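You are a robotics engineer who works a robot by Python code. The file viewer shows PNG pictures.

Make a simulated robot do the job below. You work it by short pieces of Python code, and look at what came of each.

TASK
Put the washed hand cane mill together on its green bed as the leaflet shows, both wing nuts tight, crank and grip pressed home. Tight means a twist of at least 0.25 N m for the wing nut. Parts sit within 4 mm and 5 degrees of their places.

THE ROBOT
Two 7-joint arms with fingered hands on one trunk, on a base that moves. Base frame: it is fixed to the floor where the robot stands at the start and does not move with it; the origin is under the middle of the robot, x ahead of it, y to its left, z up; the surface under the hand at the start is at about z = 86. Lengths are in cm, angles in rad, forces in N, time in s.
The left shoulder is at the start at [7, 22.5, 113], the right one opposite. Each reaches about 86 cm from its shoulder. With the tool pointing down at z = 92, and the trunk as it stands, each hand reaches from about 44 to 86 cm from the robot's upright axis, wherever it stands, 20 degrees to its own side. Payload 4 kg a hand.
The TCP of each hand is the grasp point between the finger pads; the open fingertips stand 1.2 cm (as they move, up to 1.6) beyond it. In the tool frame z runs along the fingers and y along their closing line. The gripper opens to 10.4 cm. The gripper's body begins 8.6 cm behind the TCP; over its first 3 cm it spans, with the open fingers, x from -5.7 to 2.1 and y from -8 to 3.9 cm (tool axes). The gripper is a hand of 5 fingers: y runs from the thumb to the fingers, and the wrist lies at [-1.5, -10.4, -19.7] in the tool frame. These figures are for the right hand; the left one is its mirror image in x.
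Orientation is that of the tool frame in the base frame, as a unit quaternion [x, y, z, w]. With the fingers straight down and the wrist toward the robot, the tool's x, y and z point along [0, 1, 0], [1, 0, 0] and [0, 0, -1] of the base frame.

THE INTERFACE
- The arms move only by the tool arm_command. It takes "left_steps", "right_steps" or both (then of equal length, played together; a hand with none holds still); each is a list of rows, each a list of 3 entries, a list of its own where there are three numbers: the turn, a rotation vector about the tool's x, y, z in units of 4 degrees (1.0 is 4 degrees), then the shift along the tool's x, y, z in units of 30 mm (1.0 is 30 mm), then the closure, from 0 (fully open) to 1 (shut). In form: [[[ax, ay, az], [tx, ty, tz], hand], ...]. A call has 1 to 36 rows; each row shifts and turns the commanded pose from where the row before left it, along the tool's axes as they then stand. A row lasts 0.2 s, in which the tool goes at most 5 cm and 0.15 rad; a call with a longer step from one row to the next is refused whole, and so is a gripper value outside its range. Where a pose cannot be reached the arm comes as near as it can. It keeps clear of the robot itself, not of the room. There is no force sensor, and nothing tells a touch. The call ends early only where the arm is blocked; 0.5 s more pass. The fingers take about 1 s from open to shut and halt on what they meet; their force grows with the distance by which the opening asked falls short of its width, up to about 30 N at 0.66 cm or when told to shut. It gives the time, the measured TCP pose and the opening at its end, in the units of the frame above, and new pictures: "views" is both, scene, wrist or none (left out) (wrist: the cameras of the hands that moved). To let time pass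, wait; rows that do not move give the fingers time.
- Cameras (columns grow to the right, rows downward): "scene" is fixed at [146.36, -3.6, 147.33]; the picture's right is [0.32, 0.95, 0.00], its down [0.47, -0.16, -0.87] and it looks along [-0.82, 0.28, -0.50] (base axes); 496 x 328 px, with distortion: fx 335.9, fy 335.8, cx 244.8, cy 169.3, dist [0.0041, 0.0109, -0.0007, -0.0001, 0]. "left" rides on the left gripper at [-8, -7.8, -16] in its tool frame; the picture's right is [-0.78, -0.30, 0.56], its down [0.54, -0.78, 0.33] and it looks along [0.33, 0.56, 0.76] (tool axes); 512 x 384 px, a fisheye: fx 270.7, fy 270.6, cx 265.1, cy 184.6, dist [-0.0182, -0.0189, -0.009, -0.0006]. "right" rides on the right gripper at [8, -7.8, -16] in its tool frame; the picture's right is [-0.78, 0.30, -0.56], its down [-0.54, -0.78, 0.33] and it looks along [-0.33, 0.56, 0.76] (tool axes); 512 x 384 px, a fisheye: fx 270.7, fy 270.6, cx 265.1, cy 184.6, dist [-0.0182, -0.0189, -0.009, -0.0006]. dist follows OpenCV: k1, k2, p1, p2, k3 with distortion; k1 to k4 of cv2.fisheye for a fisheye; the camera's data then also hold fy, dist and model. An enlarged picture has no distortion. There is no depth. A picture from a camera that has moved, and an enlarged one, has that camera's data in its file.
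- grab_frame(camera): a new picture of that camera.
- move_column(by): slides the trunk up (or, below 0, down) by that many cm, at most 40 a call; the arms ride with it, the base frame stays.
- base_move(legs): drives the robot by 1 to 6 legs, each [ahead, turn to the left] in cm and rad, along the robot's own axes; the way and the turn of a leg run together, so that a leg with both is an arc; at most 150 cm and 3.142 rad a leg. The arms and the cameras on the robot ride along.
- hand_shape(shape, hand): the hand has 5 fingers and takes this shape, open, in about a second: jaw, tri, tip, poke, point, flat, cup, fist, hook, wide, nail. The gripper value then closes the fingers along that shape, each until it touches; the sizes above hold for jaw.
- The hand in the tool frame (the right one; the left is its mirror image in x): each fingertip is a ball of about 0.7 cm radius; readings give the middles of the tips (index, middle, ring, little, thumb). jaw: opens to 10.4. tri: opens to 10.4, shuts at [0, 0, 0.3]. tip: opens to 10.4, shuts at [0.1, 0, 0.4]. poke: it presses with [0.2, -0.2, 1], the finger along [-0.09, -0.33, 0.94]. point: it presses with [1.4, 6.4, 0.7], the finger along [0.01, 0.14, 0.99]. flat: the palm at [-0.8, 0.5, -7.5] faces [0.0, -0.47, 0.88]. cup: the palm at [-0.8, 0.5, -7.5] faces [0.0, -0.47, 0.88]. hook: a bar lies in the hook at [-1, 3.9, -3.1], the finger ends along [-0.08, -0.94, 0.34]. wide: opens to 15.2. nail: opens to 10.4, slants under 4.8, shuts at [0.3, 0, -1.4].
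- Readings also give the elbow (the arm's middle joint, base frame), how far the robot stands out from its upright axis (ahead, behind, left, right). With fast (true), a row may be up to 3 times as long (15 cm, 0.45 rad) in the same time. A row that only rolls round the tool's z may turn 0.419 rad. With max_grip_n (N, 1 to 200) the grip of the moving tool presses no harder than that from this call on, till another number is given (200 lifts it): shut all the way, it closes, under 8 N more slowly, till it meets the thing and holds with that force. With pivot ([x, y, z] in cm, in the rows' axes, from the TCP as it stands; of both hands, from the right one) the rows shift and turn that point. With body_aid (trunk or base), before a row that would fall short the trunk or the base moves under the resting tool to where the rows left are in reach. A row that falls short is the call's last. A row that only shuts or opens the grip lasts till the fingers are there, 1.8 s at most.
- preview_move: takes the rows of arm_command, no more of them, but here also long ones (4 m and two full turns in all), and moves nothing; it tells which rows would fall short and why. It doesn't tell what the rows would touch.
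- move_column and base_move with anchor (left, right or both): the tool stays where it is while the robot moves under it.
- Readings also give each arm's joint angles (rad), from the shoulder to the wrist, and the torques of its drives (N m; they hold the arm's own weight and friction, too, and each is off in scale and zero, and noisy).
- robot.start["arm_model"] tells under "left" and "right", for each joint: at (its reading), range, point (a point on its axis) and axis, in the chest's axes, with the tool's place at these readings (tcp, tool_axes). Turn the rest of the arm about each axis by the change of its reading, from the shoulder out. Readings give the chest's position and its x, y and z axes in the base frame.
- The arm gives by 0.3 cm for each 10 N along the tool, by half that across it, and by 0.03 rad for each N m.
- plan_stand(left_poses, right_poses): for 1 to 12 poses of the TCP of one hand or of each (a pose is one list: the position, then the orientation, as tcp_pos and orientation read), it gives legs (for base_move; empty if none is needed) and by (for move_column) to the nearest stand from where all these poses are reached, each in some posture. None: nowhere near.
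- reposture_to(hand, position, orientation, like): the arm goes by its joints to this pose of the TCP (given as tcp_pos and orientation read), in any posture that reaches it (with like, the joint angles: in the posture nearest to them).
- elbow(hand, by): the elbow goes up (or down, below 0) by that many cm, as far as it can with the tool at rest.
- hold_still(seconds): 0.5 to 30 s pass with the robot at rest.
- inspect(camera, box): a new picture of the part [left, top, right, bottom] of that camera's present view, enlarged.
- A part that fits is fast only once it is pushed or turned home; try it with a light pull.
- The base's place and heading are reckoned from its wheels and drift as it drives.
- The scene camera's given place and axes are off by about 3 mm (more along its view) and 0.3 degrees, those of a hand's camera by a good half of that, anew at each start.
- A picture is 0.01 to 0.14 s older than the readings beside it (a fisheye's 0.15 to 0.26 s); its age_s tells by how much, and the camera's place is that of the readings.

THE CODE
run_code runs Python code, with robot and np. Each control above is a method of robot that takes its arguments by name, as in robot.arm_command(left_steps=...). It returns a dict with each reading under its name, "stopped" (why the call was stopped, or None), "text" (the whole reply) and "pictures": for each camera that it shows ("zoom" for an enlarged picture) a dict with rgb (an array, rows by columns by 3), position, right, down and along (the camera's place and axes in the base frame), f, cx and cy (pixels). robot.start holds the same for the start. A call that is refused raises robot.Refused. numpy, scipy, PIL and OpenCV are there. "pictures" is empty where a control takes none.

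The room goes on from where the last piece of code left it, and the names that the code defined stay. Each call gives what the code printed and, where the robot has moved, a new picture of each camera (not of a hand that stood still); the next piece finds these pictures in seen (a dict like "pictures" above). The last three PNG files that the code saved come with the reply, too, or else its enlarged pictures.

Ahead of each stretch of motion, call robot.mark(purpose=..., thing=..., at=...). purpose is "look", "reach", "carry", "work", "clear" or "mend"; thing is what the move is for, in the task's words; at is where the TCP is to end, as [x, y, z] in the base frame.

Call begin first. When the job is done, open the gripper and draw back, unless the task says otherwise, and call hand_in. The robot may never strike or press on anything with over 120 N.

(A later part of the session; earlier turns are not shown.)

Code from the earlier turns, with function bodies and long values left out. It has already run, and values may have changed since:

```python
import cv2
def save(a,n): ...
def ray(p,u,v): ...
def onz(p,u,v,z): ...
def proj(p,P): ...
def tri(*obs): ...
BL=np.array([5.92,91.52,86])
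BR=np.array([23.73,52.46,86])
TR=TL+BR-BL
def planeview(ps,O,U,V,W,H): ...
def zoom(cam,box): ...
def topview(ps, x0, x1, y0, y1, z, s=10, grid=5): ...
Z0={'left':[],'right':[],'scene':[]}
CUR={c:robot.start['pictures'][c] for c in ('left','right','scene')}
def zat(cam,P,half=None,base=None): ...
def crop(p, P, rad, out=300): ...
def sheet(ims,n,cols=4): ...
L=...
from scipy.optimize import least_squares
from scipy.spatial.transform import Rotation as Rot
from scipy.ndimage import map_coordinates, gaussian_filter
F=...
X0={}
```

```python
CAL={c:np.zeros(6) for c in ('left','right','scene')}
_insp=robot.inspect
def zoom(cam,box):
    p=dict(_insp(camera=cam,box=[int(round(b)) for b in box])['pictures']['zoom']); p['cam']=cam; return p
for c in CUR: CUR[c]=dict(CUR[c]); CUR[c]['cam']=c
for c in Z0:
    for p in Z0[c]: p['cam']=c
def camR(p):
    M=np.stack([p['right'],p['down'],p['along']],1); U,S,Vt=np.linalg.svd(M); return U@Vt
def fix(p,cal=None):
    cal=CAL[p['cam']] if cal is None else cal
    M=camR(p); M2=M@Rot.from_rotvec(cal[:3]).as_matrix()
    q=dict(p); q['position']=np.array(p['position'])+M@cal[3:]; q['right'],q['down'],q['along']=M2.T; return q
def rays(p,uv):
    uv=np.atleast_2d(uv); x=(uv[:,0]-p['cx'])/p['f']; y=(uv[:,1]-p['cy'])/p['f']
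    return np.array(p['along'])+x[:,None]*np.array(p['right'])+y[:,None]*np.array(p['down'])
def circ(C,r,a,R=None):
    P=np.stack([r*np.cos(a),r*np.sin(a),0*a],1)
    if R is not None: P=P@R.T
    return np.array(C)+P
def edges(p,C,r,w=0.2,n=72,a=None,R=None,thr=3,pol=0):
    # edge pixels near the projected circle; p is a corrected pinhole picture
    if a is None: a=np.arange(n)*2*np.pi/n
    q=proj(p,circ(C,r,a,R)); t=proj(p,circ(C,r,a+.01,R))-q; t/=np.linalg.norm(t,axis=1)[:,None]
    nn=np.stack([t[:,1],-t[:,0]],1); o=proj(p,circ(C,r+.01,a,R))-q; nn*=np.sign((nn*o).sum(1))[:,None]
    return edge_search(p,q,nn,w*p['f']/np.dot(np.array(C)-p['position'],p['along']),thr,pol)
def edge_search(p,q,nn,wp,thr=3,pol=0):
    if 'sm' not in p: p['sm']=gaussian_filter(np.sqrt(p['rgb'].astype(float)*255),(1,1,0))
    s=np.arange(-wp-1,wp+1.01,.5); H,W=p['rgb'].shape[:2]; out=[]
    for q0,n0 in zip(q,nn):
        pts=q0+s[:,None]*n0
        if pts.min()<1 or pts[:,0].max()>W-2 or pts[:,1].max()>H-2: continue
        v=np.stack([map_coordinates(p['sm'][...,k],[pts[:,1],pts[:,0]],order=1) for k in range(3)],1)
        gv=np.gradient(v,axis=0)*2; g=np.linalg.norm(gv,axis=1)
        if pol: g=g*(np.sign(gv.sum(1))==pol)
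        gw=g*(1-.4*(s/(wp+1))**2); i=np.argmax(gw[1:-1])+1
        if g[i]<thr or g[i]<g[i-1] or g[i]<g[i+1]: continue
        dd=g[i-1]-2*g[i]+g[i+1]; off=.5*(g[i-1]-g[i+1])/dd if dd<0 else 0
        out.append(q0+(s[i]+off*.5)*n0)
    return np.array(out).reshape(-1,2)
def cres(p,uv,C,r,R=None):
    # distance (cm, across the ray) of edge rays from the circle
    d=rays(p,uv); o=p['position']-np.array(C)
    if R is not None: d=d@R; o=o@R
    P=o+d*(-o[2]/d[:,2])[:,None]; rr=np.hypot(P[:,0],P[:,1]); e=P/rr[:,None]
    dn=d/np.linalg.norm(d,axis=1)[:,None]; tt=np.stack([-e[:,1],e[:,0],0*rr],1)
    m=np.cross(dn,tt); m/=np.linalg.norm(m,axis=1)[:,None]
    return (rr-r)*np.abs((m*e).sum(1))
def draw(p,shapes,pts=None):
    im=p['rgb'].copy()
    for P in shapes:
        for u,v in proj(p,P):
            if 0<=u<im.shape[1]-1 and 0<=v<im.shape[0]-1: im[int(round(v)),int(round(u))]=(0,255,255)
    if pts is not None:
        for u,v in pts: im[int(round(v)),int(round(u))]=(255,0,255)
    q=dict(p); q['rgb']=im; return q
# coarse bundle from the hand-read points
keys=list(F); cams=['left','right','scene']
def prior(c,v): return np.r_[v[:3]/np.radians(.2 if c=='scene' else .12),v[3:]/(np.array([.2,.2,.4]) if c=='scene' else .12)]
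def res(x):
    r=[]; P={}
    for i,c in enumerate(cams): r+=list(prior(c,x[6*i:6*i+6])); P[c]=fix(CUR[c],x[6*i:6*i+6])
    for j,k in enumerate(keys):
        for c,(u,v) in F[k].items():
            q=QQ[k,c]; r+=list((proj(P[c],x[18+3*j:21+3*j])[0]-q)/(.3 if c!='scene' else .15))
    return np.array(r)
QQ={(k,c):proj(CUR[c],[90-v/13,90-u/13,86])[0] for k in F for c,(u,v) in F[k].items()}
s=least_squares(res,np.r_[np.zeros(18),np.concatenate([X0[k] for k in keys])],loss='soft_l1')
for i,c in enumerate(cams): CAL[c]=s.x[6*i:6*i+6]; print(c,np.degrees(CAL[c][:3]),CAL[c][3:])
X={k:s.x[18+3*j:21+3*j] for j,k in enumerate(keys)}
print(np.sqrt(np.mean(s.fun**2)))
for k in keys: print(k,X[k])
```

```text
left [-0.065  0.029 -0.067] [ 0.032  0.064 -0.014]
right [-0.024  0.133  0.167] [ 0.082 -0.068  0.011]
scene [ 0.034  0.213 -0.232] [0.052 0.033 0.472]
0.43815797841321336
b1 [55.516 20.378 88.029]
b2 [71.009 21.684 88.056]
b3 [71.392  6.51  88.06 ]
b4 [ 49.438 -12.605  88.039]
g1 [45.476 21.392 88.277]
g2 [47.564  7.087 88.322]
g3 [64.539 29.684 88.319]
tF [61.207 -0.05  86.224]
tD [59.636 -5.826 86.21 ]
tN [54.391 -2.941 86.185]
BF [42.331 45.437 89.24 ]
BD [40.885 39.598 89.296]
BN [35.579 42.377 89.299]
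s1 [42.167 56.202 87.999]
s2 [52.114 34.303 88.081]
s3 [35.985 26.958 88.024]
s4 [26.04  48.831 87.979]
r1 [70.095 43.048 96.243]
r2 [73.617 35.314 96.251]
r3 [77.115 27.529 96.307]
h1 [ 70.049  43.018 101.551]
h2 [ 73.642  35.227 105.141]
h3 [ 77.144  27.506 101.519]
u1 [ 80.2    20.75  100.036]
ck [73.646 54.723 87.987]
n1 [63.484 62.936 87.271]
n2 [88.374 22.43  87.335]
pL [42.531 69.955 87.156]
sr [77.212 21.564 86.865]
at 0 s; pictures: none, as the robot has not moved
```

```python
RAD={'b':1.6,'g':1.3,'t':1.75,'B':1.62,'s':.5,'ck':1.45,'u':1.0}
def kind(k): return 'ck' if k=='ck' else k[0]
fk=[k for k in keys if kind(k) in RAD and k!='sr']
ZZ={}
for k in fk:
    for c in F[k]:
        ZZ[k,c]=zat(c,X[k],24)
rad={k:RAD[kind(k)] for k in fk}
def far_arc(p,C,half=100,n=50):
    d=np.array(C)-p['position']; a0=np.arctan2(d[1],d[0]); return a0+np.radians(np.linspace(-half,half,n))
for it,w in enumerate((.2,.12,.08)):
    E={}
    for (k,c),z in ZZ.items():
        p=fix(z); E[k,c]=edges(p,X[k],rad[k],w); z['sm']=p['sm']
    def res(x):
        r=[]
        for i,c in enumerate(cams): r.append(prior(c,x[6*i:6*i+6]))
        for (k,c),uv in E.items():
            if len(uv)<10: continue
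            j=fk.index(k); y=x[18+4*j:22+4*j]; i=cams.index(c)
            r.append(cres(fix(ZZ[k,c],x[6*i:6*i+6]),uv,y[:3],y[3])/.03)
        return np.concatenate(r)
    s=least_squares(res,np.r_[np.concatenate([CAL[c] for c in cams]),np.concatenate([np.r_[X[k],rad[k]] for k in fk])],loss='cauchy',x_scale='jac',max_nfev=20)
    for i,c in enumerate(cams): CAL[c]=s.x[6*i:6*i+6]
    for j,k in enumerate(fk): X[k]=s.x[18+4*j:21+4*j]; rad[k]=s.x[21+4*j]
print(np.median(abs(s.fun))*.03)
for c in cams: print(c,np.degrees(CAL[c][:3]),CAL[c][3:])
for k in fk: print(k,X[k],round(rad[k],3))
A=np.linspace(0,2*np.pi,40)
sheet([crop(draw(fix(ZZ[k,c]),[circ(X[k],rad[k],A)]),X[k],2.5,260) for k,c in [('b1','left'),('b1','right'),('b1','scene'),('g2','right'),('g2','scene'),('tD','left'),('tD','scene'),('BD','left'),('BD','scene'),('ck','left'),('u1','scene'),('s2','scene')]],'d.png')
```

```text
0.003869700612550057
left [-0.228  0.09  -0.067] [ 0.061 -0.716  0.001]
right [-0.164  0.157  0.036] [-0.018 -0.482 -0.01 ]
scene [ 0.354  0.12  -0.199] [ 0.031 -0.062  1.809]
b1 [55.595 20.254 89.085] 1.621
b2 [70.82  21.53  89.057] 1.622
b3 [71.201  6.622 89.059] 1.621
b4 [ 49.607 -12.204  89.122] 1.619
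g1 [45.755 21.221 89.399] 1.374
g2 [47.8    7.187 89.409] 1.375
g3 [64.481 29.427 89.361] 1.376
tF [61.208  0.168 87.189] 1.763
tD [59.681 -5.505 87.208] 1.763
tN [54.508 -2.677 87.208] 1.763
BF [42.592 44.853 90.393] 1.668
BD [41.203 39.138 90.4  ] 1.67
BN [35.978 41.824 90.412] 1.669
s1 [42.437 55.38  89.122] 0.481
s2 [52.243 33.91  89.11 ] 0.483
s3 [36.408 26.677 89.141] 0.482
s4 [26.603 48.145 89.166] 0.482
u1 [ 79.936  20.628 100.748] 1.031
ck [73.379 53.959 88.948] 1.473
at 0 s; pictures: d.png
```

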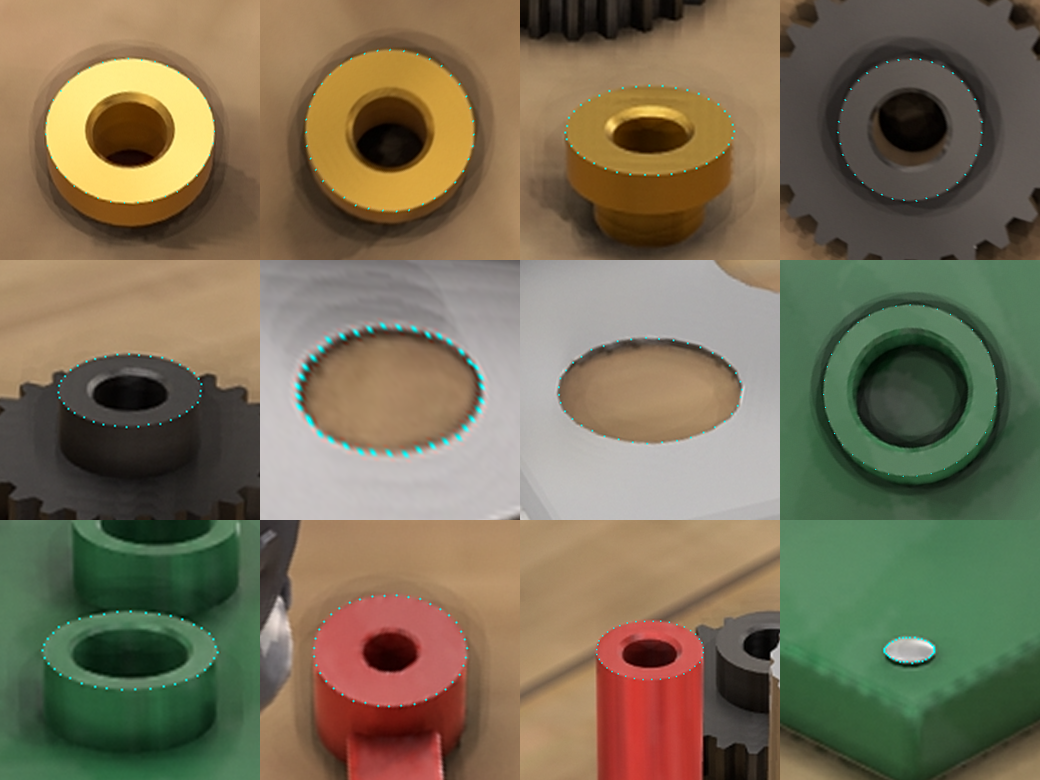

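```python
def rob(r,c=2.): return np.sign(r)*c*np.sqrt(np.log1p((r/c)**2))
def res(x):
    r=[]
    for i,c in enumerate(cams): r.append(prior(c,x[6*i:6*i+6]))
    for (k,c),uv in E.items():
        if len(uv)<10: continue
        j=fk.index(k); y=x[18+4*j:22+4*j]; i=cams.index(c)
        r.append(rob(cres(fix(ZZ[k,c],x[6*i:6*i+6]),uv,y[:3],y[3])/.015)*.4)
    for grp in (['b1','b2','b3','b4'],['g1','g2','g3'],['s1','s2','s3','s4'],['BF','BD','BN'],['tF','tD','tN']):
        z=np.array([x[20+4*fk.index(k)] for k in grp]); r.append((z-z.mean())/.01)
    return np.concatenate(r)
s=least_squares(res,s.x,x_scale='jac',max_nfev=40)
for i,c in enumerate(cams): CAL[c]=s.x[6*i:6*i+6]
for j,k in enumerate(fk): X[k]=s.x[18+4*j:21+4*j]; rad[k]=s.x[21+4*j]
for c in cams: print(c,np.degrees(CAL[c][:3]),CAL[c][3:])
for k in fk: print(k,X[k],round(rad[k],3))
for k in keys:
    if k not in fk:
        X[k],e=tri(*[(fix(CUR[c]),*QQ[k,c]) for c in F[k]]); print(k,X[k],e)
for a,b in (('BF','BD'),('BN','BD'),('BF','BN'),('s1','s2'),('s4','s3'),('s3','s2'),('s4','s1'),('tN','tF'),('BN','BF')):
    d=X[b]-X[a]; print(a,b,np.linalg.norm(d),np.degrees(np.arctan2(d[1],d[0])))
```

```text
left [-0.129  0.015 -0.07 ] [ 0.072 -0.004 -0.094]
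right [-0.083  0.195  0.112] [ 0.009 -0.121 -0.065]
scene [ 0.241  0.18  -0.243] [0.035 0.314 0.643]
b1 [55.424 20.333 88.214] 1.647
b2 [70.896 21.622 88.217] 1.649
b3 [71.276  6.472 88.214] 1.647
b4 [ 49.323 -12.65   88.219] 1.645
g1 [45.425 21.321 88.511] 1.396
g2 [47.495  7.057 88.517] 1.397
g3 [64.458 29.652 88.516] 1.398
tF [61.123 -0.081 86.289] 1.792
tD [59.566 -5.846 86.298] 1.791
tN [54.312 -2.969 86.292] 1.791
BF [42.22  45.339 89.525] 1.695
BD [40.805 39.532 89.526] 1.697
BN [35.496 42.264 89.528] 1.696
s1 [42.07  56.039 88.237] 0.489
s2 [52.024 34.213 88.237] 0.491
s3 [35.929 26.87  88.231] 0.49
s4 [25.972 48.695 88.24 ] 0.49
u1 [ 80.134  20.693 100.12 ] 1.048
ck [73.514 54.578 88.129] 1.498
r1 [70.004 42.988 96.329] [0.02, 0.03, 0.05]
r2 [73.536 35.261 96.317] [0.02, 0.01, 0.03]
r3 [77.03  27.501 96.354] [0.04, 0.04]
h1 [ 69.963  42.956 101.624] [0.0, 0.04, 0.03]
h2 [ 73.553  35.192 105.181] [0.05, 0.05]
h3 [ 77.064  27.479 101.551] [0.03, 0.03]
n1 [63.367 62.822 87.402] [0.01, 0.01]
n2 [88.279 22.376 87.376] [0.02, 0.02]
pL [42.447 69.807 87.363] [0.02, 0.02]
sr [77.12  21.551 86.96 ] [0.01, 0.01]
BF BD 5.977006377024503 -103.6927039210894
BN BD 5.971083408608458 -27.23426577218914
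BF BN 7.393588177168992 -155.42742817831598
s1 s2 23.988356290554513 -65.48232551565289
s4 s3 23.98915982689237 -65.47667924350192
s3 s2 17.69123558917826 24.524298017198184
s4 s1 17.693598797514195 24.52170021657501
tN tF 7.398057070044768 22.978777515755965
BN BF 7.393588177168992 24.572571821684033
at 0 s; pictures: none, as the robot has not moved
```

```python
def elev(p,C,hw,z0,z1,out=340,step=.5,dirn=None):
    C=np.array(C,float); a=C-p['position']; r=np.array([a[1],-a[0],0.]) if dirn is None else np.array(dirn,float); r/=np.linalg.norm(r)
    s=out/(2*hw); H=int((z1-z0)*s)
    im=planeview([p] if isinstance(p,dict) else p,np.r_[C[:2],z1]-hw*r,2*hw*r,np.array([0,0,z0-z1]),out,H).copy()
    for z in np.arange(np.ceil(z0/step)*step,z1,step):
        v=int((z1-z)*s); cv2.putText(im,'%g'%z,(0,v+4),0,.35,(255,255,255),1)
        for x in np.arange(-np.floor(hw/step)*step,hw,step): cv2.circle(im,(int((x+hw)*s),v),1,(0,255,255) if abs(x)>1e-6 else (255,0,255),-1)
    return im
def ev(cam,C,hw,zc,step=.5,out=400,half=20,dirn=None): 
    P=np.r_[C[:2],zc]; return elev(fix(zat(cam,P,half)),P,hw,zc-hw,zc+hw,out,step,dirn)
sheet([ev('scene',X['b3'],2.5,87.3),ev('scene',X['g2'],4,87.3),ev('scene',X['BD'],2.5,89),ev('scene',X['ck'],2.5,87.2),
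ev('scene',X['r3'],9,94.5,1,half=36),ev('scene',X['h2'],3,103),ev('scene',X['n2'],3.5,87.3),ev('scene',X['u1'],8,93.5,1,half=34),
ev('scene',[68.9,66,0],5,90,1,half=24),ev('scene',[44,32.6,0],2,102),ev('scene',X['h3'],2,100.5),ev('scene',[63.3,50,0],3.5,88.5)],'d.png')
```

```text
at 0 s; pictures: d.png
```

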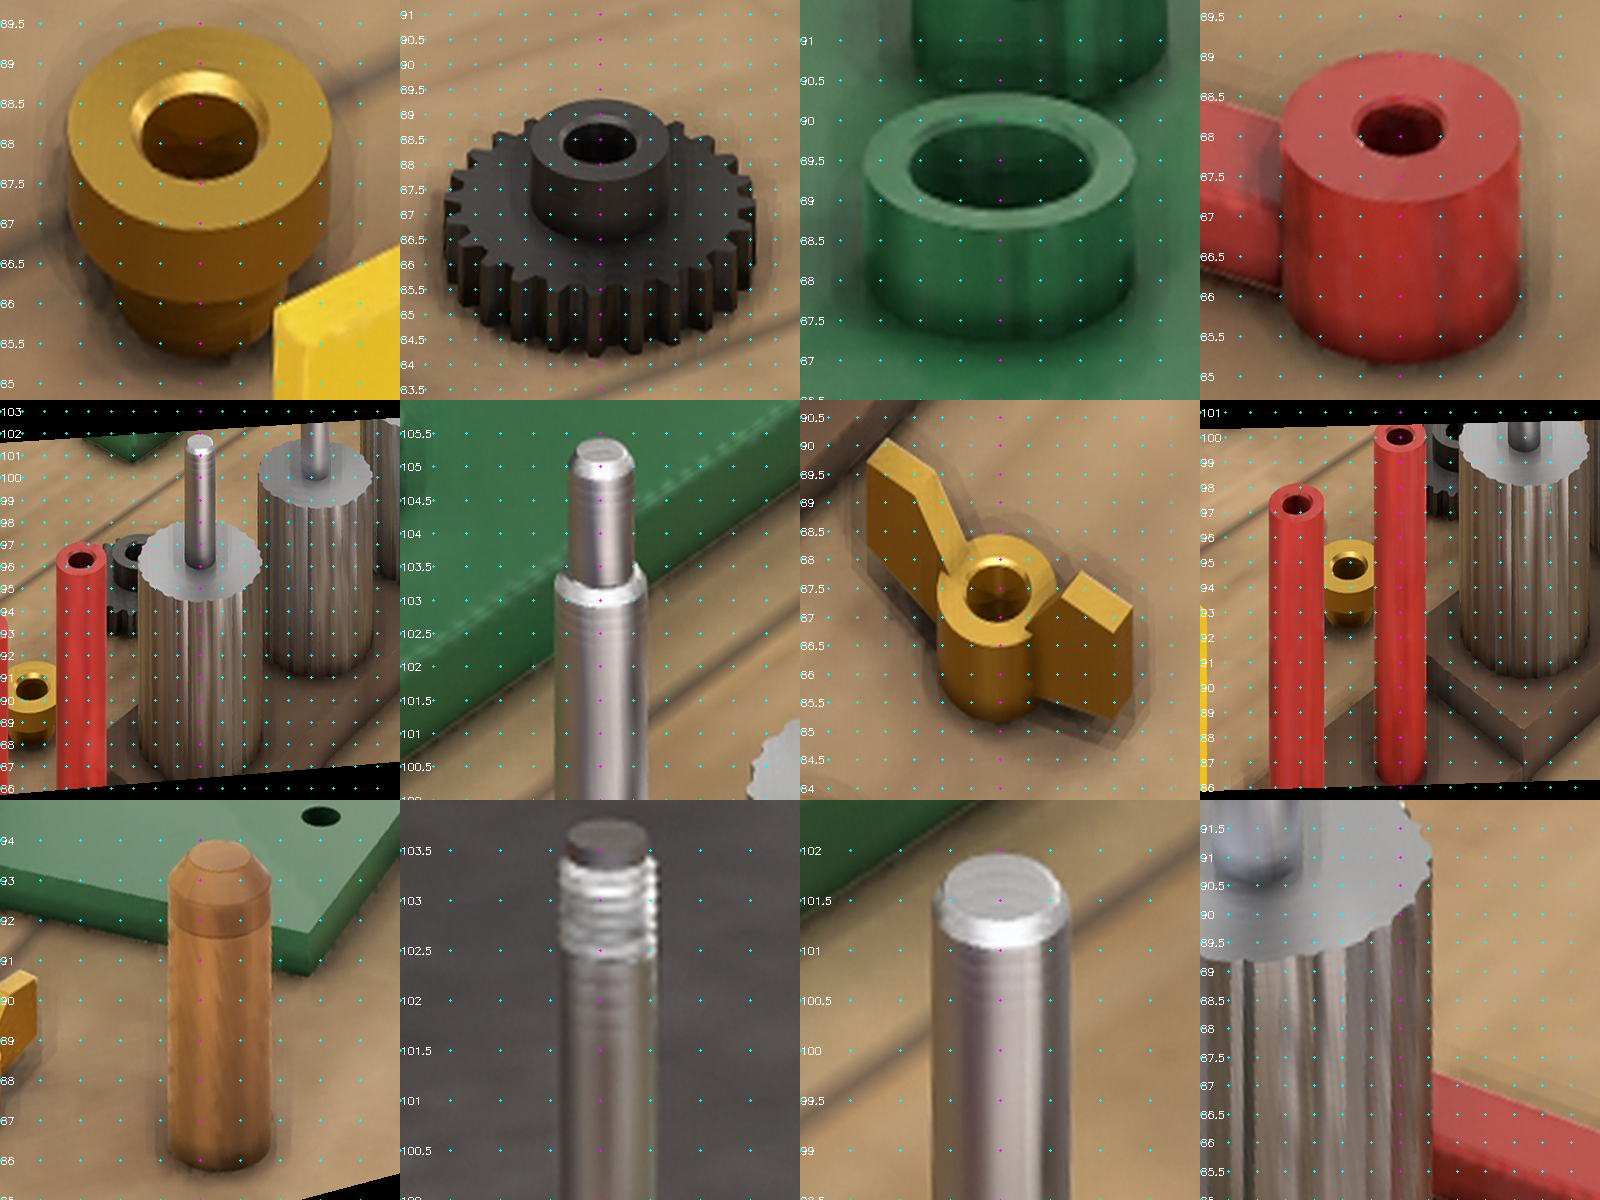

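```python
TA=np.radians(24.52); EU=np.array([np.cos(TA),np.sin(TA),0]); EV=np.array([-np.sin(TA),np.cos(TA),0]); EZ=np.array([0,0,1.])
def uv(P): return np.array([P@EU,P@EV,P[2]])
def W(u,v,z): return u*EU+v*EV+z*EZ
AM=robot.start['arm_model']
def fk_(h,q):
    m=AM[h]; R=np.eye(3); t=np.zeros(3); pts=[]; axs=[]
    for i in range(7):
        a=np.array(m['axis'][i]); a/=np.linalg.norm(a); p=np.array(m['point'][i])
        pts.append(R@p+t); axs.append(R@a)
        Ri=Rot.from_rotvec(a*(q[i]-m['at'][i])).as_matrix()
        t=R@(p-Ri@p)+t; R=R@Ri
    return R@np.array(m['tcp'])+t, R@np.array(m['tool_axes']).T, np.array(pts), np.array(axs)
def Rz(a): return Rot.from_rotvec([0,0,a]).as_matrix()
RD=np.array([[0,1,0],[1,0,0],[0,0,-1.]]).T
def Rtool(yaw_deg,pitch=0,roll=0):
    # yaw relative to the table; pitch>0 leans the fingers forward (wrist lower and nearer); roll about tool y
    return Rz(TA+np.radians(yaw_deg))@RD@Rot.from_rotvec([-np.radians(pitch),0,0]).as_matrix()@Rot.from_rotvec([0,np.radians(roll),0]).as_matrix()
def ik(h,P,R,stand,q0,iters=60,wn=.15):
    # stand=(x,y,heading,chest z)
    Rc=Rz(stand[2]); Pc=Rc.T@(np.array(P)-np.array([stand[0],stand[1],stand[3]])); Rt=Rc.T@R
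    rg=np.array(AM[h]['range']); mid=rg.mean(1); half=(rg[:,1]-rg[:,0])/2; q=np.array(q0,float)
    for it in range(iters):
        p,Rr,pts,ax=fk_(h,q); e=np.r_[(Pc-p)/30,Rot.from_matrix(Rt@Rr.T).as_rotvec()]
        J=np.vstack([np.cross(ax,p-pts).T/30,ax.T]); Jp=J.T@np.linalg.inv(J@J.T+1e-4*np.eye(6))
        g=-((q-mid)/half)**5*wn*(it<iters-10)
        dq=Jp@e+(np.eye(7)-Jp@J)@g; dq*=min(1,.4/np.abs(dq).max()); q=np.clip(q+dq,rg[:,0],rg[:,1])
    p,Rr,pts,ax=fk_(h,q); err=np.linalg.norm(Pc-p)+30*np.linalg.norm(Rot.from_matrix(Rt@Rr.T).as_rotvec())
    return q,err,np.minimum(q-rg[:,0],rg[:,1]-q),pts@Rc.T+np.array([stand[0],stand[1],stand[3]])
for k in X: print(k,uv(X[k]))
Q0={h:np.array(AM[h]['at']) for h in ('left','right')}
T=[('tray',(51.5,-21,88),0),('b4',(39.6,-32,88),0),('g1',(50,0.5,88),0),('farb',(91,-32,88),-5),('n2',(89.6,-16,88),0),('yel',(81,-28,96),0),('r1',(81.5,10,98),20),('bedlo',(53,22,90),0),('bedlo',(53,22,90),30),('bedlo',(53,22,90),60),('slot',(45,19,98),0),('postL',(53,31.5,104),45),('postL',(53,31.5,116),45),('top',(72,45,89),90),('top',(72,45,89),60),('crank',(86,19,88),90),('crank',(86,19,88),0),('grip',(90,31.5,92),30),('n1',(84,31,88),20)]
for su,sv in ((12,8),(15,12)):
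    c=W(su,sv,0); st=(c[0],c[1],TA,113)
    print('stand',su,sv)
    for n,P,yw in T:
        o=''
        for h in ('right','left'):
            q,err,mg,pts=ik(h,W(*P),Rtool(yw),st,Q0[h]); o+=' | %s err %.1f mg %.2f(j%d) el %s'%(h[0],err,mg.min(),mg.argmin()+1,np.round(uv(pts[3])))
        print(n,yw,o)
```

```text
b1 [58.864 -4.502 88.214]
b2 [73.476 -9.75  88.217]
b3 [ 67.534 -23.692  88.214]
b4 [ 39.625 -31.979  88.219]
g1 [50.176  0.546 88.511]
g2 [ 46.141 -13.29   88.517]
g3 [70.951  0.227 88.516]
tF [ 55.577 -25.44   86.289]
tD [ 51.768 -30.039  86.298]
tN [ 48.182 -25.241  86.292]
BF [57.229 23.728 89.525]
BD [53.531 19.032 89.526]
BN [49.835 23.722 89.528]
s1 [61.533 33.525 88.237]
s2 [61.532  9.537 88.237]
s3 [43.84   9.536 88.231]
s4 [43.839 33.525 88.24 ]
r1 [81.531 10.059 96.329]
r2 [81.538  1.563 96.317]
r3 [81.497 -6.947 96.354]
h1 [ 81.48   10.047 101.624]
h2 [ 81.525   1.493 105.181]
h3 [ 81.518  -6.981 101.551]
u1 [ 81.495 -14.429 100.12 ]
ck [89.535 19.147 88.129]
n1 [83.724 30.859 87.402]
n2 [ 89.604 -16.279  87.376]
pL [67.589 45.896 87.363]
sr [ 79.109 -12.398  86.96 ]
stand 12 8
tray 0  | r err 0.0 mg 0.01(j4) el [ 23. -47. 111.] | l err 77.8 mg 0.00(j1) el [ 45.  47. 124.]
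b4 0  | r err 4.0 mg 0.00(j4) el [  5. -42. 125.] | l err 96.8 mg 0.00(j1) el [ 45.  47. 124.]
g1 0  | r err 0.0 mg 0.05(j4) el [ 48. -29. 117.] | l err 39.3 mg 0.00(j1) el [ 45.  47. 124.]
farb -5  | r err 9.2 mg 0.00(j7) el [ 50. -25. 110.] | l err 103.7 mg 0.00(j1) el [ 45.  47. 124.]
n2 0  | r err 0.0 mg 0.35(j7) el [ 50. -27. 111.] | l err 80.5 mg 0.00(j1) el [ 45.  47. 124.]
yel 0  | r err 0.0 mg 0.31(j7) el [ 41. -39. 114.] | l err 89.5 mg 0.00(j1) el [ 45.  47. 124.]
r1 20  | r err 0.0 mg 0.53(j7) el [ 52. -18. 118.] | l err 34.9 mg 0.00(j1) el [ 45.  47. 124.]
bedlo 0  | r err 0.0 mg 0.24(j2) el [ 50.  -7. 121.] | l err 0.0 mg 0.04(j4) el [ 42.  49. 127.]
bedlo 30  | r err 0.0 mg 0.43(j2) el [ 52. -14. 118.] | l err 2.8 mg 0.00(j1) el [ 46.  47. 124.]
bedlo 60  | r err 0.0 mg 0.57(j2) el [ 52. -18. 116.] | l err 10.7 mg 0.00(j1) el [ 46.  47. 124.]
slot 0  | r err 0.0 mg 0.27(j2) el [ 46.  -8. 131.] | l err 11.2 mg 0.00(j4) el [ 39.  48. 133.]
postL 45  | r err 0.0 mg 0.26(j2) el [ 49.  -8. 126.] | l err 0.0 mg 0.16(j4) el [ 32.  52. 135.]
postL 45  | r err 0.0 mg 0.25(j2) el [ 46.  -8. 131.] | l err 0.0 mg 0.14(j2) el [ 27.  51. 138.]
top 90  | r err 61.5 mg 0.00(j2) el [ 49.   0. 111.] | l err 1.2 mg 0.00(j1) el [ 46.  47. 123.]
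top 60  | r err 24.1 mg 0.00(j2) el [ 48.   0. 109.] | l err 0.0 mg 0.10(j2) el [ 43.  50. 125.]
crank 90  | r err 55.8 mg 0.16(j7) el [ 51.  -6. 109.] | l err 53.6 mg 0.00(j1) el [ 46.  47. 124.]
crank 0  | r err 4.6 mg 0.00(j2) el [ 48.   0. 110.] | l err 29.0 mg 0.00(j1) el [ 46.  47. 124.]
grip 30  | r err 24.4 mg 0.00(j2) el [ 48.   0. 110.] | l err 27.5 mg 0.00(j1) el [ 46.  47. 123.]
n1 20  | r err 23.6 mg 0.00(j2) el [ 48.   0. 109.] | l err 15.7 mg 0.00(j1) el [ 46.  47. 123.]
stand 15 12
tray 0  | r err 1.3 mg 0.00(j4) el [ 19. -43. 116.] | l err 87.0 mg 0.00(j1) el [ 48.  51. 124.]
b4 0  | r err 0.0 mg 0.03(j4) el [  8. -35. 130.] | l err 100.5 mg 0.00(j1) el [ 48.  51. 125.]
g1 0  | r err 6.9 mg 0.00(j4) el [ 49. -30. 115.] | l err 49.1 mg 0.00(j1) el [ 48.  51. 124.]
farb -5  | r err 4.4 mg 0.00(j7) el [ 50. -28. 110.] | l err 107.7 mg 0.00(j1) el [ 48.  51. 124.]
n2 0  | r err 0.0 mg 0.41(j7) el [ 50. -28. 112.] | l err 83.7 mg 0.00(j1) el [ 48.  51. 124.]
yel 0  | r err 0.0 mg 0.25(j7) el [ 41. -38. 114.] | l err 94.3 mg 0.00(j1) el [ 48.  51. 124.]
r1 20  | r err 0.0 mg 0.61(j7) el [ 53. -20. 118.] | l err 37.8 mg 0.00(j1) el [ 48.  51. 124.]
bedlo 0  | r err 0.0 mg 0.30(j2) el [ 53.  -5. 123.] | l err 1.4 mg 0.00(j2) el [ 48.  51. 124.]
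bedlo 30  | r err 0.0 mg 0.39(j4) el [ 55. -13. 118.] | l err 12.3 mg 0.00(j1) el [ 49.  51. 124.]
bedlo 60  | r err 0.0 mg 0.42(j4) el [ 54. -18. 115.] | l err 18.3 mg 0.00(j1) el [ 48.  51. 124.]
slot 0  | r err 0.0 mg 0.26(j4) el [ 48.  -6. 133.] | l err 16.1 mg 0.00(j2) el [ 45.  51. 130.]
postL 45  | r err 0.0 mg 0.37(j2) el [ 52.  -7. 127.] | l err 0.0 mg 0.06(j2) el [ 37.  53. 136.]
postL 45  | r err 0.0 mg 0.37(j2) el [ 49.  -8. 132.] | l err 0.0 mg 0.06(j2) el [ 31.  53. 139.]
top 90  | r err 54.9 mg 0.00(j2) el [ 52.   4. 114.] | l err 0.8 mg 0.00(j2) el [ 48.  51. 123.]
top 60  | r err 32.8 mg 0.00(j2) el [ 51.   4. 110.] | l err 0.0 mg 0.09(j2) el [ 46.  54. 125.]
crank 90  | r err 55.5 mg 0.00(j7) el [ 53.   1. 114.] | l err 53.5 mg 0.00(j1) el [ 49.  51. 124.]
crank 0  | r err 0.0 mg 0.29(j2) el [ 55.  -5. 112.] | l err 29.5 mg 0.00(j1) el [ 49.  51. 124.]
grip 30  | r err 17.8 mg 0.00(j2) el [ 51.   4. 111.] | l err 25.1 mg 0.00(j1) el [ 49.  51. 124.]
n1 20  | r err 4.2 mg 0.00(j2) el [ 51.   4. 110.] | l err 15.0 mg 0.00(j1) el [ 49.  51. 123.]
at 0 s; pictures: none, as the robot has not moved
```

```python
print(AM['left']['axis'][1],AM['right']['axis'][1])
SEED={'right':[Q0['right'],np.array([1.7,.5,-1.2,1.3,1.2,-1.2,.8])],'left':[np.array([1.7,.5,1.2,1.3,1.9,-1.2,.3]),np.array([1.7,.5,1.2,1.3,-1.2,1.2,-2.5]),np.array([1.7,.5,1.2,1.3,1.9,1.2,2.2]),np.array([1.7,.5,1.2,1.3,-1.2,-1.2,-.8]),np.array([1.7,.5,-1.2,1.3,1.2,-1.2,.8]),np.array([1.7,.5,-1.2,1.3,-1.9,1.2,-2.2])]}
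c=W(12,8,0); st=(c[0],c[1],TA,113)
for h,P,yw in (('right',(70,-10,90),0),('left',(70,30,90),0)):
    for s0 in SEED[h]:
        q,err,mg,pts=ik(h,W(*P),Rtool(yw),st,s0); print(h,q,round(err,1),mg.min(),np.round(uv(pts[3])))
```

```text
[0.9862, 0.0, 0.1654] [0.3912, 0.0002, -0.9203]
right [ 1.56   0.828 -1.66   1.888 -2.207  1.198 -1.937] 0.0 0.6257349335120841 [ 43. -37. 113.]
right [ 1.373  0.824 -1.421  1.888  0.872 -1.305  1.117] 0.0 0.625404253831054 [ 42. -37. 109.]
left [ 0.677  0.494 -0.397  1.891  0.471 -1.702  0.497] 0.0 0.3051255380410547 [39. 45. 91.]
left [ 1.306  0.917 -1.336  1.891 -2.253  1.274 -2.129] 0.0 0.6096339759030913 [ 40.  56. 108.]
left [ 0.671 -0.401  0.382  1.891  2.749  1.743  2.668] 0.4 0.0 [40. 18. 90.]
left [ 0.584  0.005  0.027  1.891  0.007 -1.83  -0.025] 0.0 0.17733593951915894 [39. 31. 87.]
left [ 1.337  0.922 -1.377  1.891  0.898 -1.258  1.026] 0.0 0.6221891756654812 [ 40.  56. 108.]
left [ 1.539  0.929 -1.633  1.891 -2.187  1.155 -2.033] 0.0 0.6225972064674818 [ 40.  56. 112.]
at 0 s; pictures: none, as the robot has not moved
```

```python
QA=np.array([1.55,.85,-1.65,1.9,-2.2,1.2,-2.0]); QB=np.array([1.4,.85,-1.45,1.9,.9,-1.3,1.05])
TR_=[('tray',(51.5,-21,88),0),('b4',(39.6,-32,88),-15),('g2',(46,-13,88),0),('g1',(50,0.5,88),0),('farb',(91,-32,88),-10),('n2',(89.6,-16,88),0),('yel',(81,-28,96),0),('r1',(81.5,10,98),20),('bedlo',(53,22,90),0),('bedlo',(53,22,90),30),('slot',(45,19,98),0),('postL',(53,31.5,116),45)]
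TL_=[('bedlo',(53,22,90),0),('top',(72,45,89),90),('topb',(53,26,104),0),('crank',(86,19,88),0),('crank',(86,19,88),45),('crank',(86,19,88),-45),('crankb',(53,19,106),-45),('crankb',(53,19,106),-90),('grip',(90,31.5,92),0),('n1',(84,31,88),0),('postL',(53,31.5,104),45),('postL',(53,31.5,104),-45),('postL',(53,31.5,104),-90)]
def chk(h,T,st,seeds=(QA,QB)):
    for n,P,yw in T:
        o=''
        for s0 in seeds:
            q,err,mg,pts=ik(h,W(*P),Rtool(*np.atleast_1d(yw)),st,s0); o+=' | err %.1f mg %.2f(j%d) el %s'%(err,mg.min(),mg.argmin()+1,np.round(uv(pts[3])))
        print(h[0],n,yw,o)
for su,sv in ((12,2),):
    c=W(su,sv,0); st=(c[0],c[1],TA,113); print('stand',su,sv)
    chk('right',TR_,st); chk('left',TL_,st)
```

```text
stand 12 2
r tray 0  | err 2.1 mg 0.00(j4) el [ 30. -52. 110.] | err 2.1 mg 0.00(j4) el [ 30. -51. 109.]
r b4 -15  | err 24.2 mg 0.00(j4) el [  4. -49. 119.] | err 24.7 mg 0.00(j4) el [  6. -49. 122.]
r g2 0  | err 12.6 mg 0.00(j4) el [ 41. -45. 112.] | err 12.3 mg 0.00(j4) el [ 40. -46. 108.]
r g1 0  | err 0.0 mg 0.18(j4) el [ 50. -27. 121.] | err 0.0 mg 0.18(j4) el [ 51. -29. 115.]
r farb -10  | err 0.0 mg 0.23(j7) el [ 50. -33. 111.] | err 0.0 mg 0.51(j4) el [ 49. -33. 108.]
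r n2 0  | err 0.0 mg 0.48(j7) el [ 51. -29. 112.] | err 0.0 mg 0.73(j2) el [ 50. -29. 107.]
r yel 0  | err 0.0 mg 0.49(j7) el [ 43. -43. 116.] | err 0.0 mg 0.83(j6) el [ 43. -43. 111.]
r r1 20  | err 0.0 mg 0.39(j2) el [ 52. -18. 117.] | err 0.0 mg 0.39(j2) el [ 52. -18. 113.]
r bedlo 0  | err 0.0 mg 0.08(j2) el [ 49.  -8. 119.] | err 0.0 mg 0.11(j2) el [ 50.  -9. 115.]
r bedlo 30  | err 0.0 mg 0.26(j2) el [ 51. -14. 118.] | err 0.0 mg 0.29(j2) el [ 51. -15. 111.]
r slot 0  | err 0.0 mg 0.11(j2) el [ 45.  -9. 130.] | err 0.0 mg 0.12(j2) el [ 46.  -9. 128.]
r postL 45  | err 0.0 mg 0.05(j2) el [ 44.  -7. 130.] | err 0.0 mg 0.05(j2) el [ 45.  -7. 129.]
l bedlo 0  | err 0.0 mg 0.01(j4) el [ 35.  54. 111.] | err 0.0 mg 0.01(j4) el [ 34.  53. 109.]
l top 90  | err 0.0 mg 0.34(j6) el [ 43.  47. 116.] | err 0.0 mg 0.24(j6) el [ 43.  48. 112.]
l topb 0  | err 0.0 mg 0.08(j4) el [ 30.  55. 117.] | err 0.0 mg 0.08(j4) el [ 31.  55. 116.]
l crank 0  | err 0.0 mg 0.68(j7) el [ 50.  37. 113.] | err 0.0 mg 0.84(j2) el [ 49.  37. 107.]
l crank 45  | err 0.0 mg 0.60(j2) el [ 52.  29. 113.] | err 0.0 mg 0.54(j6) el [ 51.  29. 109.]
l crank -45  | err 25.4 mg 0.00(j7) el [ 50.  34. 108.] | err 0.0 mg 0.72(j4) el [ 50.  35. 107.]
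l crankb -45  | err 0.0 mg 0.24(j4) el [ 34.  54. 116.] | err 0.0 mg 0.24(j4) el [ 34.  54. 116.]
l crankb -90  | err 17.0 mg 0.00(j6) el [44. 40. 99.] | err 0.0 mg 0.52(j4) el [ 37.  52. 114.]
l grip 0  | err 0.0 mg 0.16(j7) el [ 49.  38. 113.] | err 0.0 mg 0.70(j4) el [ 49.  38. 110.]
l n1 0  | err 0.0 mg 0.49(j7) el [ 45.  44. 112.] | err 0.0 mg 0.97(j6) el [ 45.  44. 107.]
l postL 45  | err 0.0 mg 0.14(j4) el [ 32.  54. 122.] | err 0.0 mg 0.14(j4) el [ 32.  54. 121.]
l postL -45  | err 7.7 mg 0.00(j7) el [ 23.  57. 114.] | err 0.0 mg 0.34(j4) el [ 23.  57. 114.]
l postL -90  | err 30.6 mg 0.00(j6) el [40. 46. 99.] | err 0.0 mg 0.48(j6) el [ 29.  56. 113.]
at 0 s; pictures: none, as the robot has not moved
```

```python
def tv(ps,uc,vc,z,hw,out=500,step=1,lab=1):
    # top view in table frame at height z: up=+u, left=+v
    ps=[ps] if isinstance(ps,dict) else ps
    im=planeview(ps,W(uc+hw,vc+hw,z),-2*hw*EV,-2*hw*EU,out,out).copy(); s=out/(2*hw)
    if step:
        for u in np.arange(np.ceil((uc-hw)/step)*step,uc+hw,step):
            y=int((uc+hw-u)*s)
            if abs(u/lab-round(u/lab))<1e-6: cv2.putText(im,'%g'%u,(0,y+4),0,.35,(255,255,255),1)
            for v in np.arange(np.ceil((vc-hw)/step)*step,vc+hw,step): cv2.circle(im,(int((vc+hw-v)*s),y),1,(0,255,255),-1)
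        for v in np.arange(np.ceil((vc-hw)/step)*step,vc+hw,step):
            if abs(v/lab-round(v/lab))<1e-6: cv2.putText(im,'%g'%v,(int((vc+hw-v)*s)-8,10),0,.35,(255,255,255),1)
    return im
ZF={c:[fix(p) for p in Z0[c]] for c in Z0}
sheet([tv(ZF['right'],52,-27,88.4,10,lab=2),tv(ZF['left'],52,-27,88.4,10,lab=2),tv(ZF['scene'],52,-27,88.4,10,lab=2),
 tv(ZF['left'],46,19,90.3,7),tv(ZF['scene'],46,19,90.3,7),tv(ZF['left'],53,21.5,88.1,15,lab=2)],'d.png',3)
```

```text
at 0 s; pictures: d.png
```

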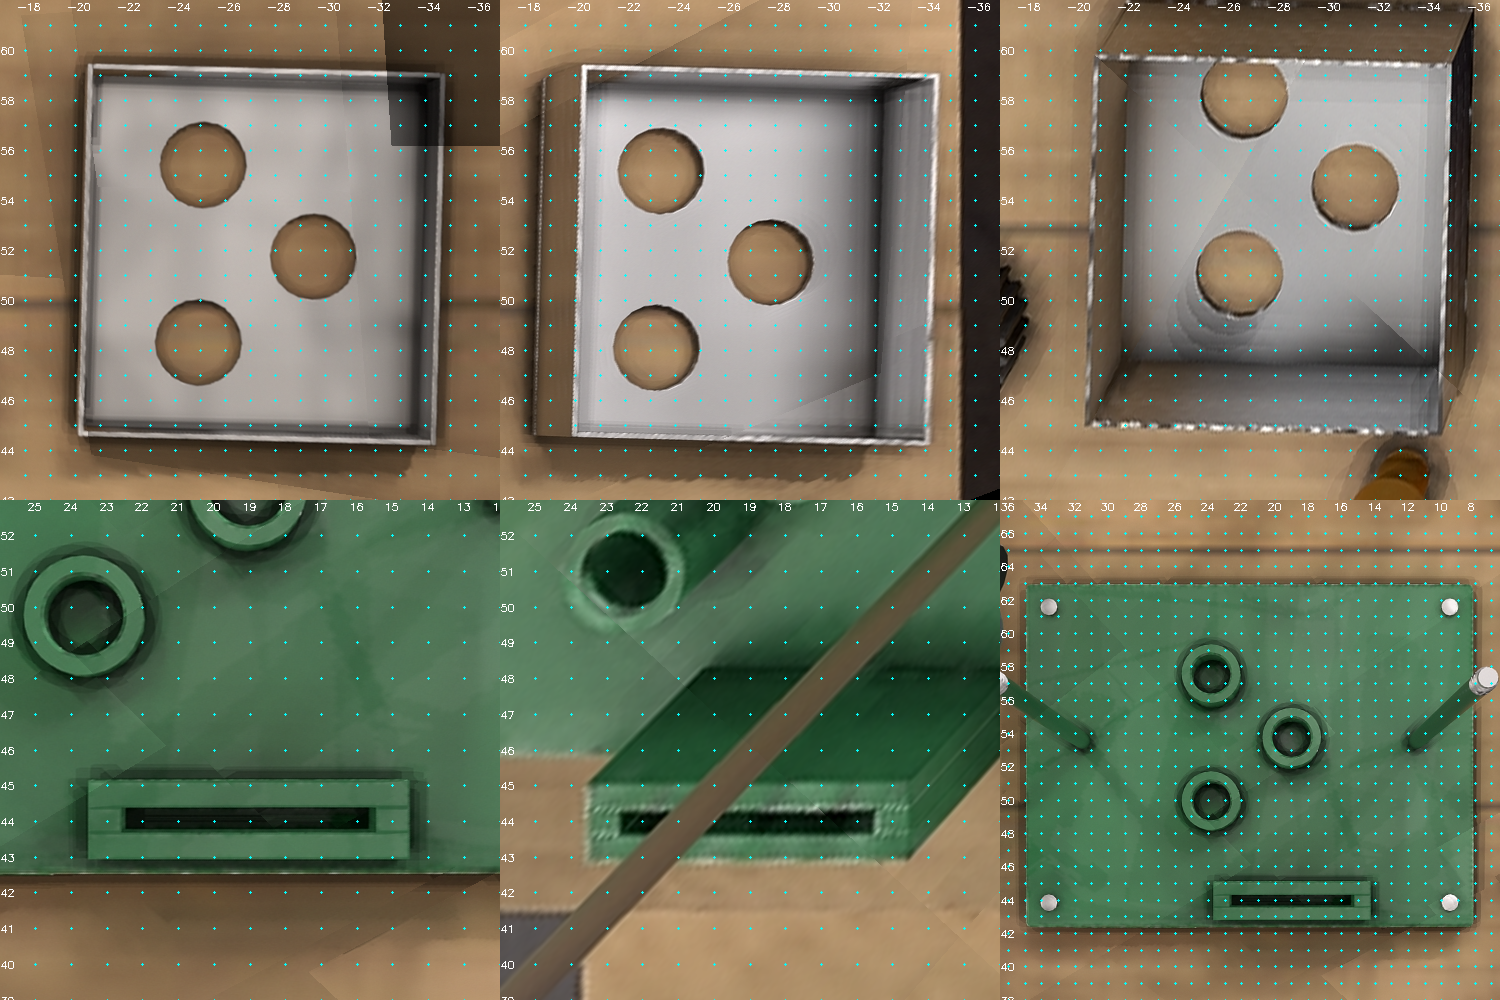

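```python
a=fix(zat('scene',[38,42,126],45)); b=fix(zat('scene',[58,-2,131],60))
def toolbox(S,h):
    P=np.array(S[h+'_tcp_pos']); R=Rot.from_quat(S[h+'_orientation']).as_matrix(); sx=-1 if h=='left' else 1
    return [P[None],(P+R@[8*sx,-7.8,-16])[None]+np.random.randn(30,3)*.15,(P+R@[-1.5*sx,-10.4,-19.7])[None]+np.random.randn(30,3)*.15]
save(np.hstack([draw(a,toolbox(robot.start,'left'))['rgb'],draw(b,toolbox(robot.start,'right'))['rgb']]),'d.png')
```

```text
at 0 s; pictures: d.png
```

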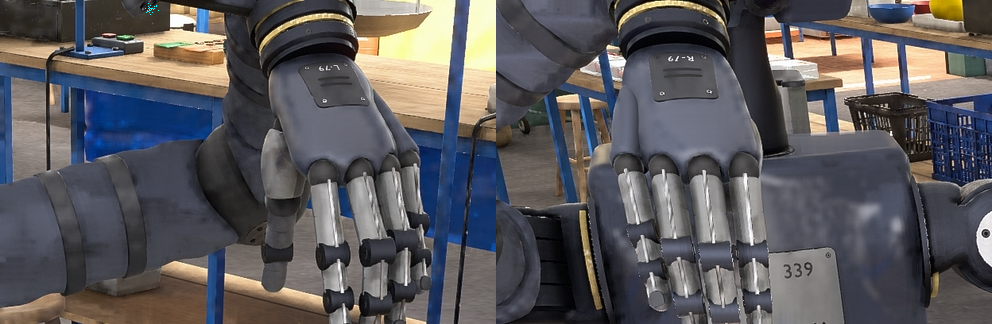

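```python
a=fix(zoom('scene',[235,0,325,60]))
pc=CUR['left']['position']; print(proj(CUR['right'],pc),proj(CUR['left'],CUR['right']['position']))
save(np.hstack([draw(a,toolbox(robot.start,'left'))['rgb'],elev(a,pc,6,128.3,140.3,328,1)[:328]]),'d.png')
```

```text
[[428.83 184.78]] [[375.884 -51.013]]
Traceback (most recent call last):
  File "code18", line 4, in <module>
    save(np.hstack([draw(a,toolbox(robot.start,'left'))['rgb'],elev(a,pc,6,128.3,140.3,328,1)[:328]]),'d.png')
         ~~~~~~~~~^^^^^^^^^^^^^^^^^^^^^^^^^^^^^^^^^^^^^^^^^^^^^^^^^^^^^^^^^^^^^^^^^^^^^^^^^^^^^^^^^^^
ValueError: all the input array dimensions except for the concatenation axis must match exactly, but along dimension 0, the array at index 0 has size 324 and the array at index 1 has size 328
at 0 s; pictures: 185_zoom.png
```

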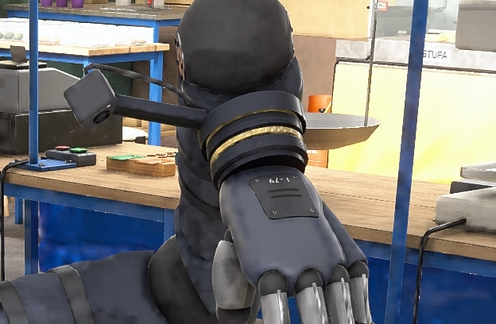

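```python
from scipy.spatial.transform import Slerp
ST=dict(robot.start)   # latest readings
def upd(r):
    for k,v in r.items():
        if k not in('pictures','text'): ST[k]=v
    if r.get('stopped'): print('STOPPED',r['stopped'])
    return r
def pose(h): return np.array(ST[h+'_tcp_pos'],float),Rot.from_quat(ST[h+'_orientation']).as_matrix()
def stand():
    c=ST['chest position']; a=ST['chest axes'][0]; return (c[0],c[1],np.arctan2(a[1],a[0]),c[2])
def ang(R):
    # yaw (table), and tilt of tool z as (du,dv) in degrees
    y=R[:,1]; z=R[:,2]; return np.array([np.degrees(np.arctan2(y@EV,y@EU)),np.degrees(z@EU),np.degrees(z@EV)])
def show(h):
    P,R=pose(h); print(h,'tcp',uv(P),'ang',ang(R).round(2),'w',ST[h+'_grip_width'],'q',np.round(ST[h+'_joint angles'],2),'el',uv(np.array(ST[h+'_elbow'])).round(0),'chest',ST['chest position'][2],'t',ST['clock'])
OBS={'postR':((53.53,11.53),103.6,.5),'postL':((53.53,31.53),103.6,.5),'r1':((81.5,10.05),101.6,2.7),'r2':((81.5,1.55),105.2,2.7),'r3':((81.5,-6.95),101.6,2.7),'u1':((81.5,-14.4),100.1,1),'u2':((81.5,-19.9),100.1,1),'yel':((81.5,-28),98,3.5),'grip':((90,31.3),93.6,1.3)}
LEAF=np.array([BR+a*(TR-BR)+b*(BL-BR) for a in np.linspace(0,1,12) for b in np.linspace(0,1,16)])
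def body(h,q,st):
    p,R,pts,ax=fk_(h,q); sx=-1 if h=='left' else 1; S=[]
    for a,b,r in((pts[1],pts[3],6),(pts[3],pts[5],5.3),(pts[5],p+R@[-1.5*sx,-3,-9.8],4.3)):
        S+=[np.r_[a+(b-a)*t,r] for t in np.linspace(0,1,9)]
    S.append(np.r_[p+R@[8.4*sx,-8.5,-17],2.1]); S=np.array(S)
    S[:,:3]=S[:,:3]@Rz(st[2]).T+[st[0],st[1],st[3]]; return S
def clear(h,q,st):
    S=body(h,q,st); o={}
    for k,((u,v),z,r) in OBS.items():
        c=W(u,v,0); o[k]=(np.hypot(np.hypot(S[:,0]-c[0],S[:,1]-c[1])-0,np.maximum(S[:,2]-z,0))-S[:,3]-min(r,1)).min()
    o['leaf']=(np.linalg.norm(S[:,None,:3]-LEAF,axis=2)-S[:,3:]).min()
    k=min(o,key=o.get); return k,round(o[k],1)
def path_rows(h,wps,c0,c1=None,start=None,vmax=4.2,wmax=.125,rc=4,ease=3,cspan=(0,1),endslow=None):
    # wps: list of (P,R); corners rounded by rc; returns rows and the poses
    P0,R0=start or pose(h); Ps=[P0]+[np.array(w[0],float) for w in wps]; Rs=[R0]+[w[1] for w in wps]
    n=len(Ps)-1; L=[max(np.linalg.norm(Ps[i+1]-Ps[i]),Rot.from_matrix(Rs[i].T@Rs[i+1]).magnitude()*vmax/wmax,1e-4) for i in range(n)]
    cs=np.r_[0,np.cumsum(L)]; sl=Slerp(cs,Rot.from_matrix(Rs)); Pa=np.array(Ps)
    lin=lambda s:np.array([np.interp(s,cs,Pa[:,k]) for k in range(3)])
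    def at(s):
        for i in range(1,n):
            r=min(rc,.5*L[i-1],.5*L[i])
            if abs(s-cs[i])<r:
                t=(s-cs[i]+r)/(2*r); return (1-t)**2*lin(cs[i]-r)+2*t*(1-t)*Ps[i]+t*t*lin(cs[i]+r)
        return lin(s)
    ss=np.linspace(0,cs[-1],600); acc=vmax/ease
    v=np.minimum(vmax,np.sqrt(2*acc*np.minimum(ss+.02,(cs[-1]-ss)*(endslow or 1)+.02)))
    tt=np.r_[0,np.cumsum(np.diff(ss)/(.5*(v[1:]+v[:-1])))]; N=max(1,int(np.ceil(tt[-1])))
    sk=np.interp(np.linspace(0,tt[-1],N+1)[1:],tt,ss); c1=c0 if c1 is None else c1
    rows=[];poses=[];P,R=P0,R0
    for s_ in sk:
        s_=min(s_,cs[-1]); Pn=at(s_); Rn=sl(s_).as_matrix(); f=np.clip((s_/cs[-1]-cspan[0])/(cspan[1]-cspan[0]),0,1)
        rows.append([(np.degrees(Rot.from_matrix(R.T@Rn).as_rotvec())/4).tolist(),(R.T@(Pn-P)/3).tolist(),float(c0+(c1-c0)*f)]); P,R=Pn,Rn; poses.append((P,R))
    return rows,poses
GC={'left':0.,'right':0.}; CMD={}
def run(h,rows,**kw):
    for i in range(0,len(rows),36):
        r=upd(robot.arm_command(**{h+'_steps':rows[i:i+36]},**kw))
        if r.get('stopped'): break
    GC[h]=rows[-1][2]; return r
def go(h,wps,c=None,grip_n=None,pre=False,**kw):
    rows,poses=path_rows(h,wps,GC[h],c,**kw)
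    if pre: print(len(rows),robot.preview_move(**{h+'_steps':rows[:36]})['text'][:400]); return poses
    r=run(h,rows,**({'max_grip_n':grip_n} if grip_n else {})); CMD[h]=poses[-1]; show(h); return r
def grip(h,c,n=None,k=1):
    r=run(h,[[[0,0,0],[0,0,0],float(c)]]*k,**({'max_grip_n':n} if n else {})); show(h); print(' tips',ST[h+'_fingertips']); return r
def cw(w): return float(np.clip(1-w/10.4,0,1))
def mark(p,t,P): robot.mark(purpose=p,thing=t,at=[round(float(x),1) for x in P])
def chk(h,T,st,s0=QB):
    for n,P,yw in T:
        q,err,mg,pts=ik(h,W(*P),Rtool(*np.atleast_1d(yw)),st,s0); print(h[0],n,yw,'err %.1f mg %.2f(j%d) el %s'%(err,mg.min(),mg.argmin()+1,np.round(uv(pts[3]))),clear(h,q,st),q.round(2))
T1=[('tray',(59.2,-27.5,87.7),-1.6),('trayb',(61,21.7,89.7),0),('b4',(39.6,-32,88),-55),('b3',(67.5,-23.7,88),-25),('b1',(58.9,-4.5,88),-20),('g1',(50,.5,88),-20),('g2',(46,-13,88),-35),('g3',(71,0,88),-15),('r3',(81.5,-7,99),-15),('BN',(49.8,23.7,90.4),0),('BD',(53.5,19,101),-10)]
for z in (120,128):
    print(z); chk('left',T1,(0.13,0.01,0,z))
```

```text
120
l tray -1.6 err 0.0 mg 0.48(j2) el [ 45.   5. 110.] ('postR', np.float64(6.3)) [ 1.27  0.08 -1.49  1.15  0.62 -1.45  1.54]
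l trayb 0 err 0.0 mg 0.47(j4) el [ 32.  46. 119.] ('postR', np.float64(1.1)) [ 0.98  1.54 -1.32  2.05  0.75 -0.97  1.25]
l b4 -55 err 0.0 mg 0.53(j2) el [ 45.   7. 108.] ('postR', np.float64(4.4)) [ 1.18  0.13 -1.53  1.66  0.63 -1.26  1.07]
l b3 -25 err 0.0 mg 0.66(j2) el [ 46.  11. 110.] ('postR', np.float64(3.0)) [ 1.24  0.25 -1.36  1.08  0.73 -1.09  0.93]
l b1 -20 err 0.0 mg 0.58(j4) el [ 44.  31. 110.] ('postR', np.float64(2.0)) [ 1.11  0.88 -1.39  1.93  0.63 -1.25  1.23]
l g1 -20 err 0.0 mg 0.23(j4) el [ 41.  36. 111.] ('postR', np.float64(5.6)) [ 1.01  1.06 -1.41  2.29  0.51 -1.35  1.4 ]
l g2 -35 err 0.0 mg 0.39(j4) el [ 46.  24. 108.] ('postL', np.float64(5.0)) [ 1.12  0.66 -1.51  2.13  0.54 -1.39  1.32]
l g3 -15 err 0.0 mg 0.94(j6) el [ 45.  30. 111.] ('postR', np.float64(0.3)) [ 1.15  0.86 -1.32  1.53  0.78 -1.07  0.97]
l r3 -15 err 0.0 mg 0.85(j4) el [ 49.  18. 116.] ('r2', np.float64(2.4)) [ 1.43  0.49 -1.29  0.88  0.99 -1.11  0.6 ]
l BN 0 err 0.0 mg 0.10(j4) el [ 25.  49. 124.] ('postL', np.float64(4.4)) [ 0.89  1.82 -1.42  2.41  0.55 -0.93  1.49]
l BD -10 err 0.0 mg 0.15(j4) el [ 27.  49. 122.] ('postR', np.float64(7.4)) [ 1.23  1.72 -1.23  2.36  1.07 -1.16  1.02]
128
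l tray -1.6 err 0.0 mg 0.42(j2) el [ 42.   4. 113.] ('postR', np.float64(10.1)) [ 1.09  0.02 -1.42  1.    0.44 -1.33  1.51]
l trayb 0 err 0.0 mg 0.59(j4) el [ 34.  45. 124.] ('postR', np.float64(1.1)) [ 0.8   1.43 -1.34  1.93  0.54 -0.85  1.4 ]
l b4 -55 err 0.0 mg 0.51(j2) el [ 41.   8. 110.] ('postR', np.float64(7.5)) [ 0.98  0.11 -1.5   1.54  0.45 -1.15  1.  ]
l b3 -25 err 0.0 mg 0.59(j2) el [ 44.   9. 114.] ('postR', np.float64(7.5)) [ 1.11  0.18 -1.35  0.91  0.63 -0.94  0.92]
l b1 -20 err 0.0 mg 0.71(j4) el [ 43.  30. 114.] ('postR', np.float64(3.0)) [ 0.93  0.82 -1.37  1.8   0.47 -1.13  1.25]
l g1 -20 err 0.0 mg 0.37(j4) el [ 40.  36. 114.] ('postR', np.float64(5.6)) [ 0.78  0.99 -1.38  2.14  0.3  -1.23  1.41]
l g2 -35 err 0.0 mg 0.52(j4) el [ 43.  25. 111.] ('postL', np.float64(7.9)) [ 0.88  0.63 -1.46  1.99  0.33 -1.29  1.27]
l g3 -15 err 0.0 mg 1.08(j6) el [ 44.  29. 115.] ('postR', np.float64(1.2)) [ 1.01  0.79 -1.32  1.4   0.66 -0.93  1.  ]
l r3 -15 err 0.0 mg 0.78(j4) el [ 48.  17. 121.] ('r2', np.float64(2.4)) [ 1.3   0.46 -1.28  0.82  0.93 -0.97  0.61]
l BN 0 err 0.0 mg 0.24(j4) el [ 29.  48. 129.] ('postL', np.float64(4.4)) [ 0.66  1.66 -1.45  2.27  0.24 -0.88  1.73]
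l BD -10 err 0.0 mg 0.18(j4) el [ 28.  48. 129.] ('postR', np.float64(7.4)) [ 1.01  1.68 -1.33  2.33  0.77 -0.98  1.2 ]
at 0 s; pictures: none, as the robot has not moved
```

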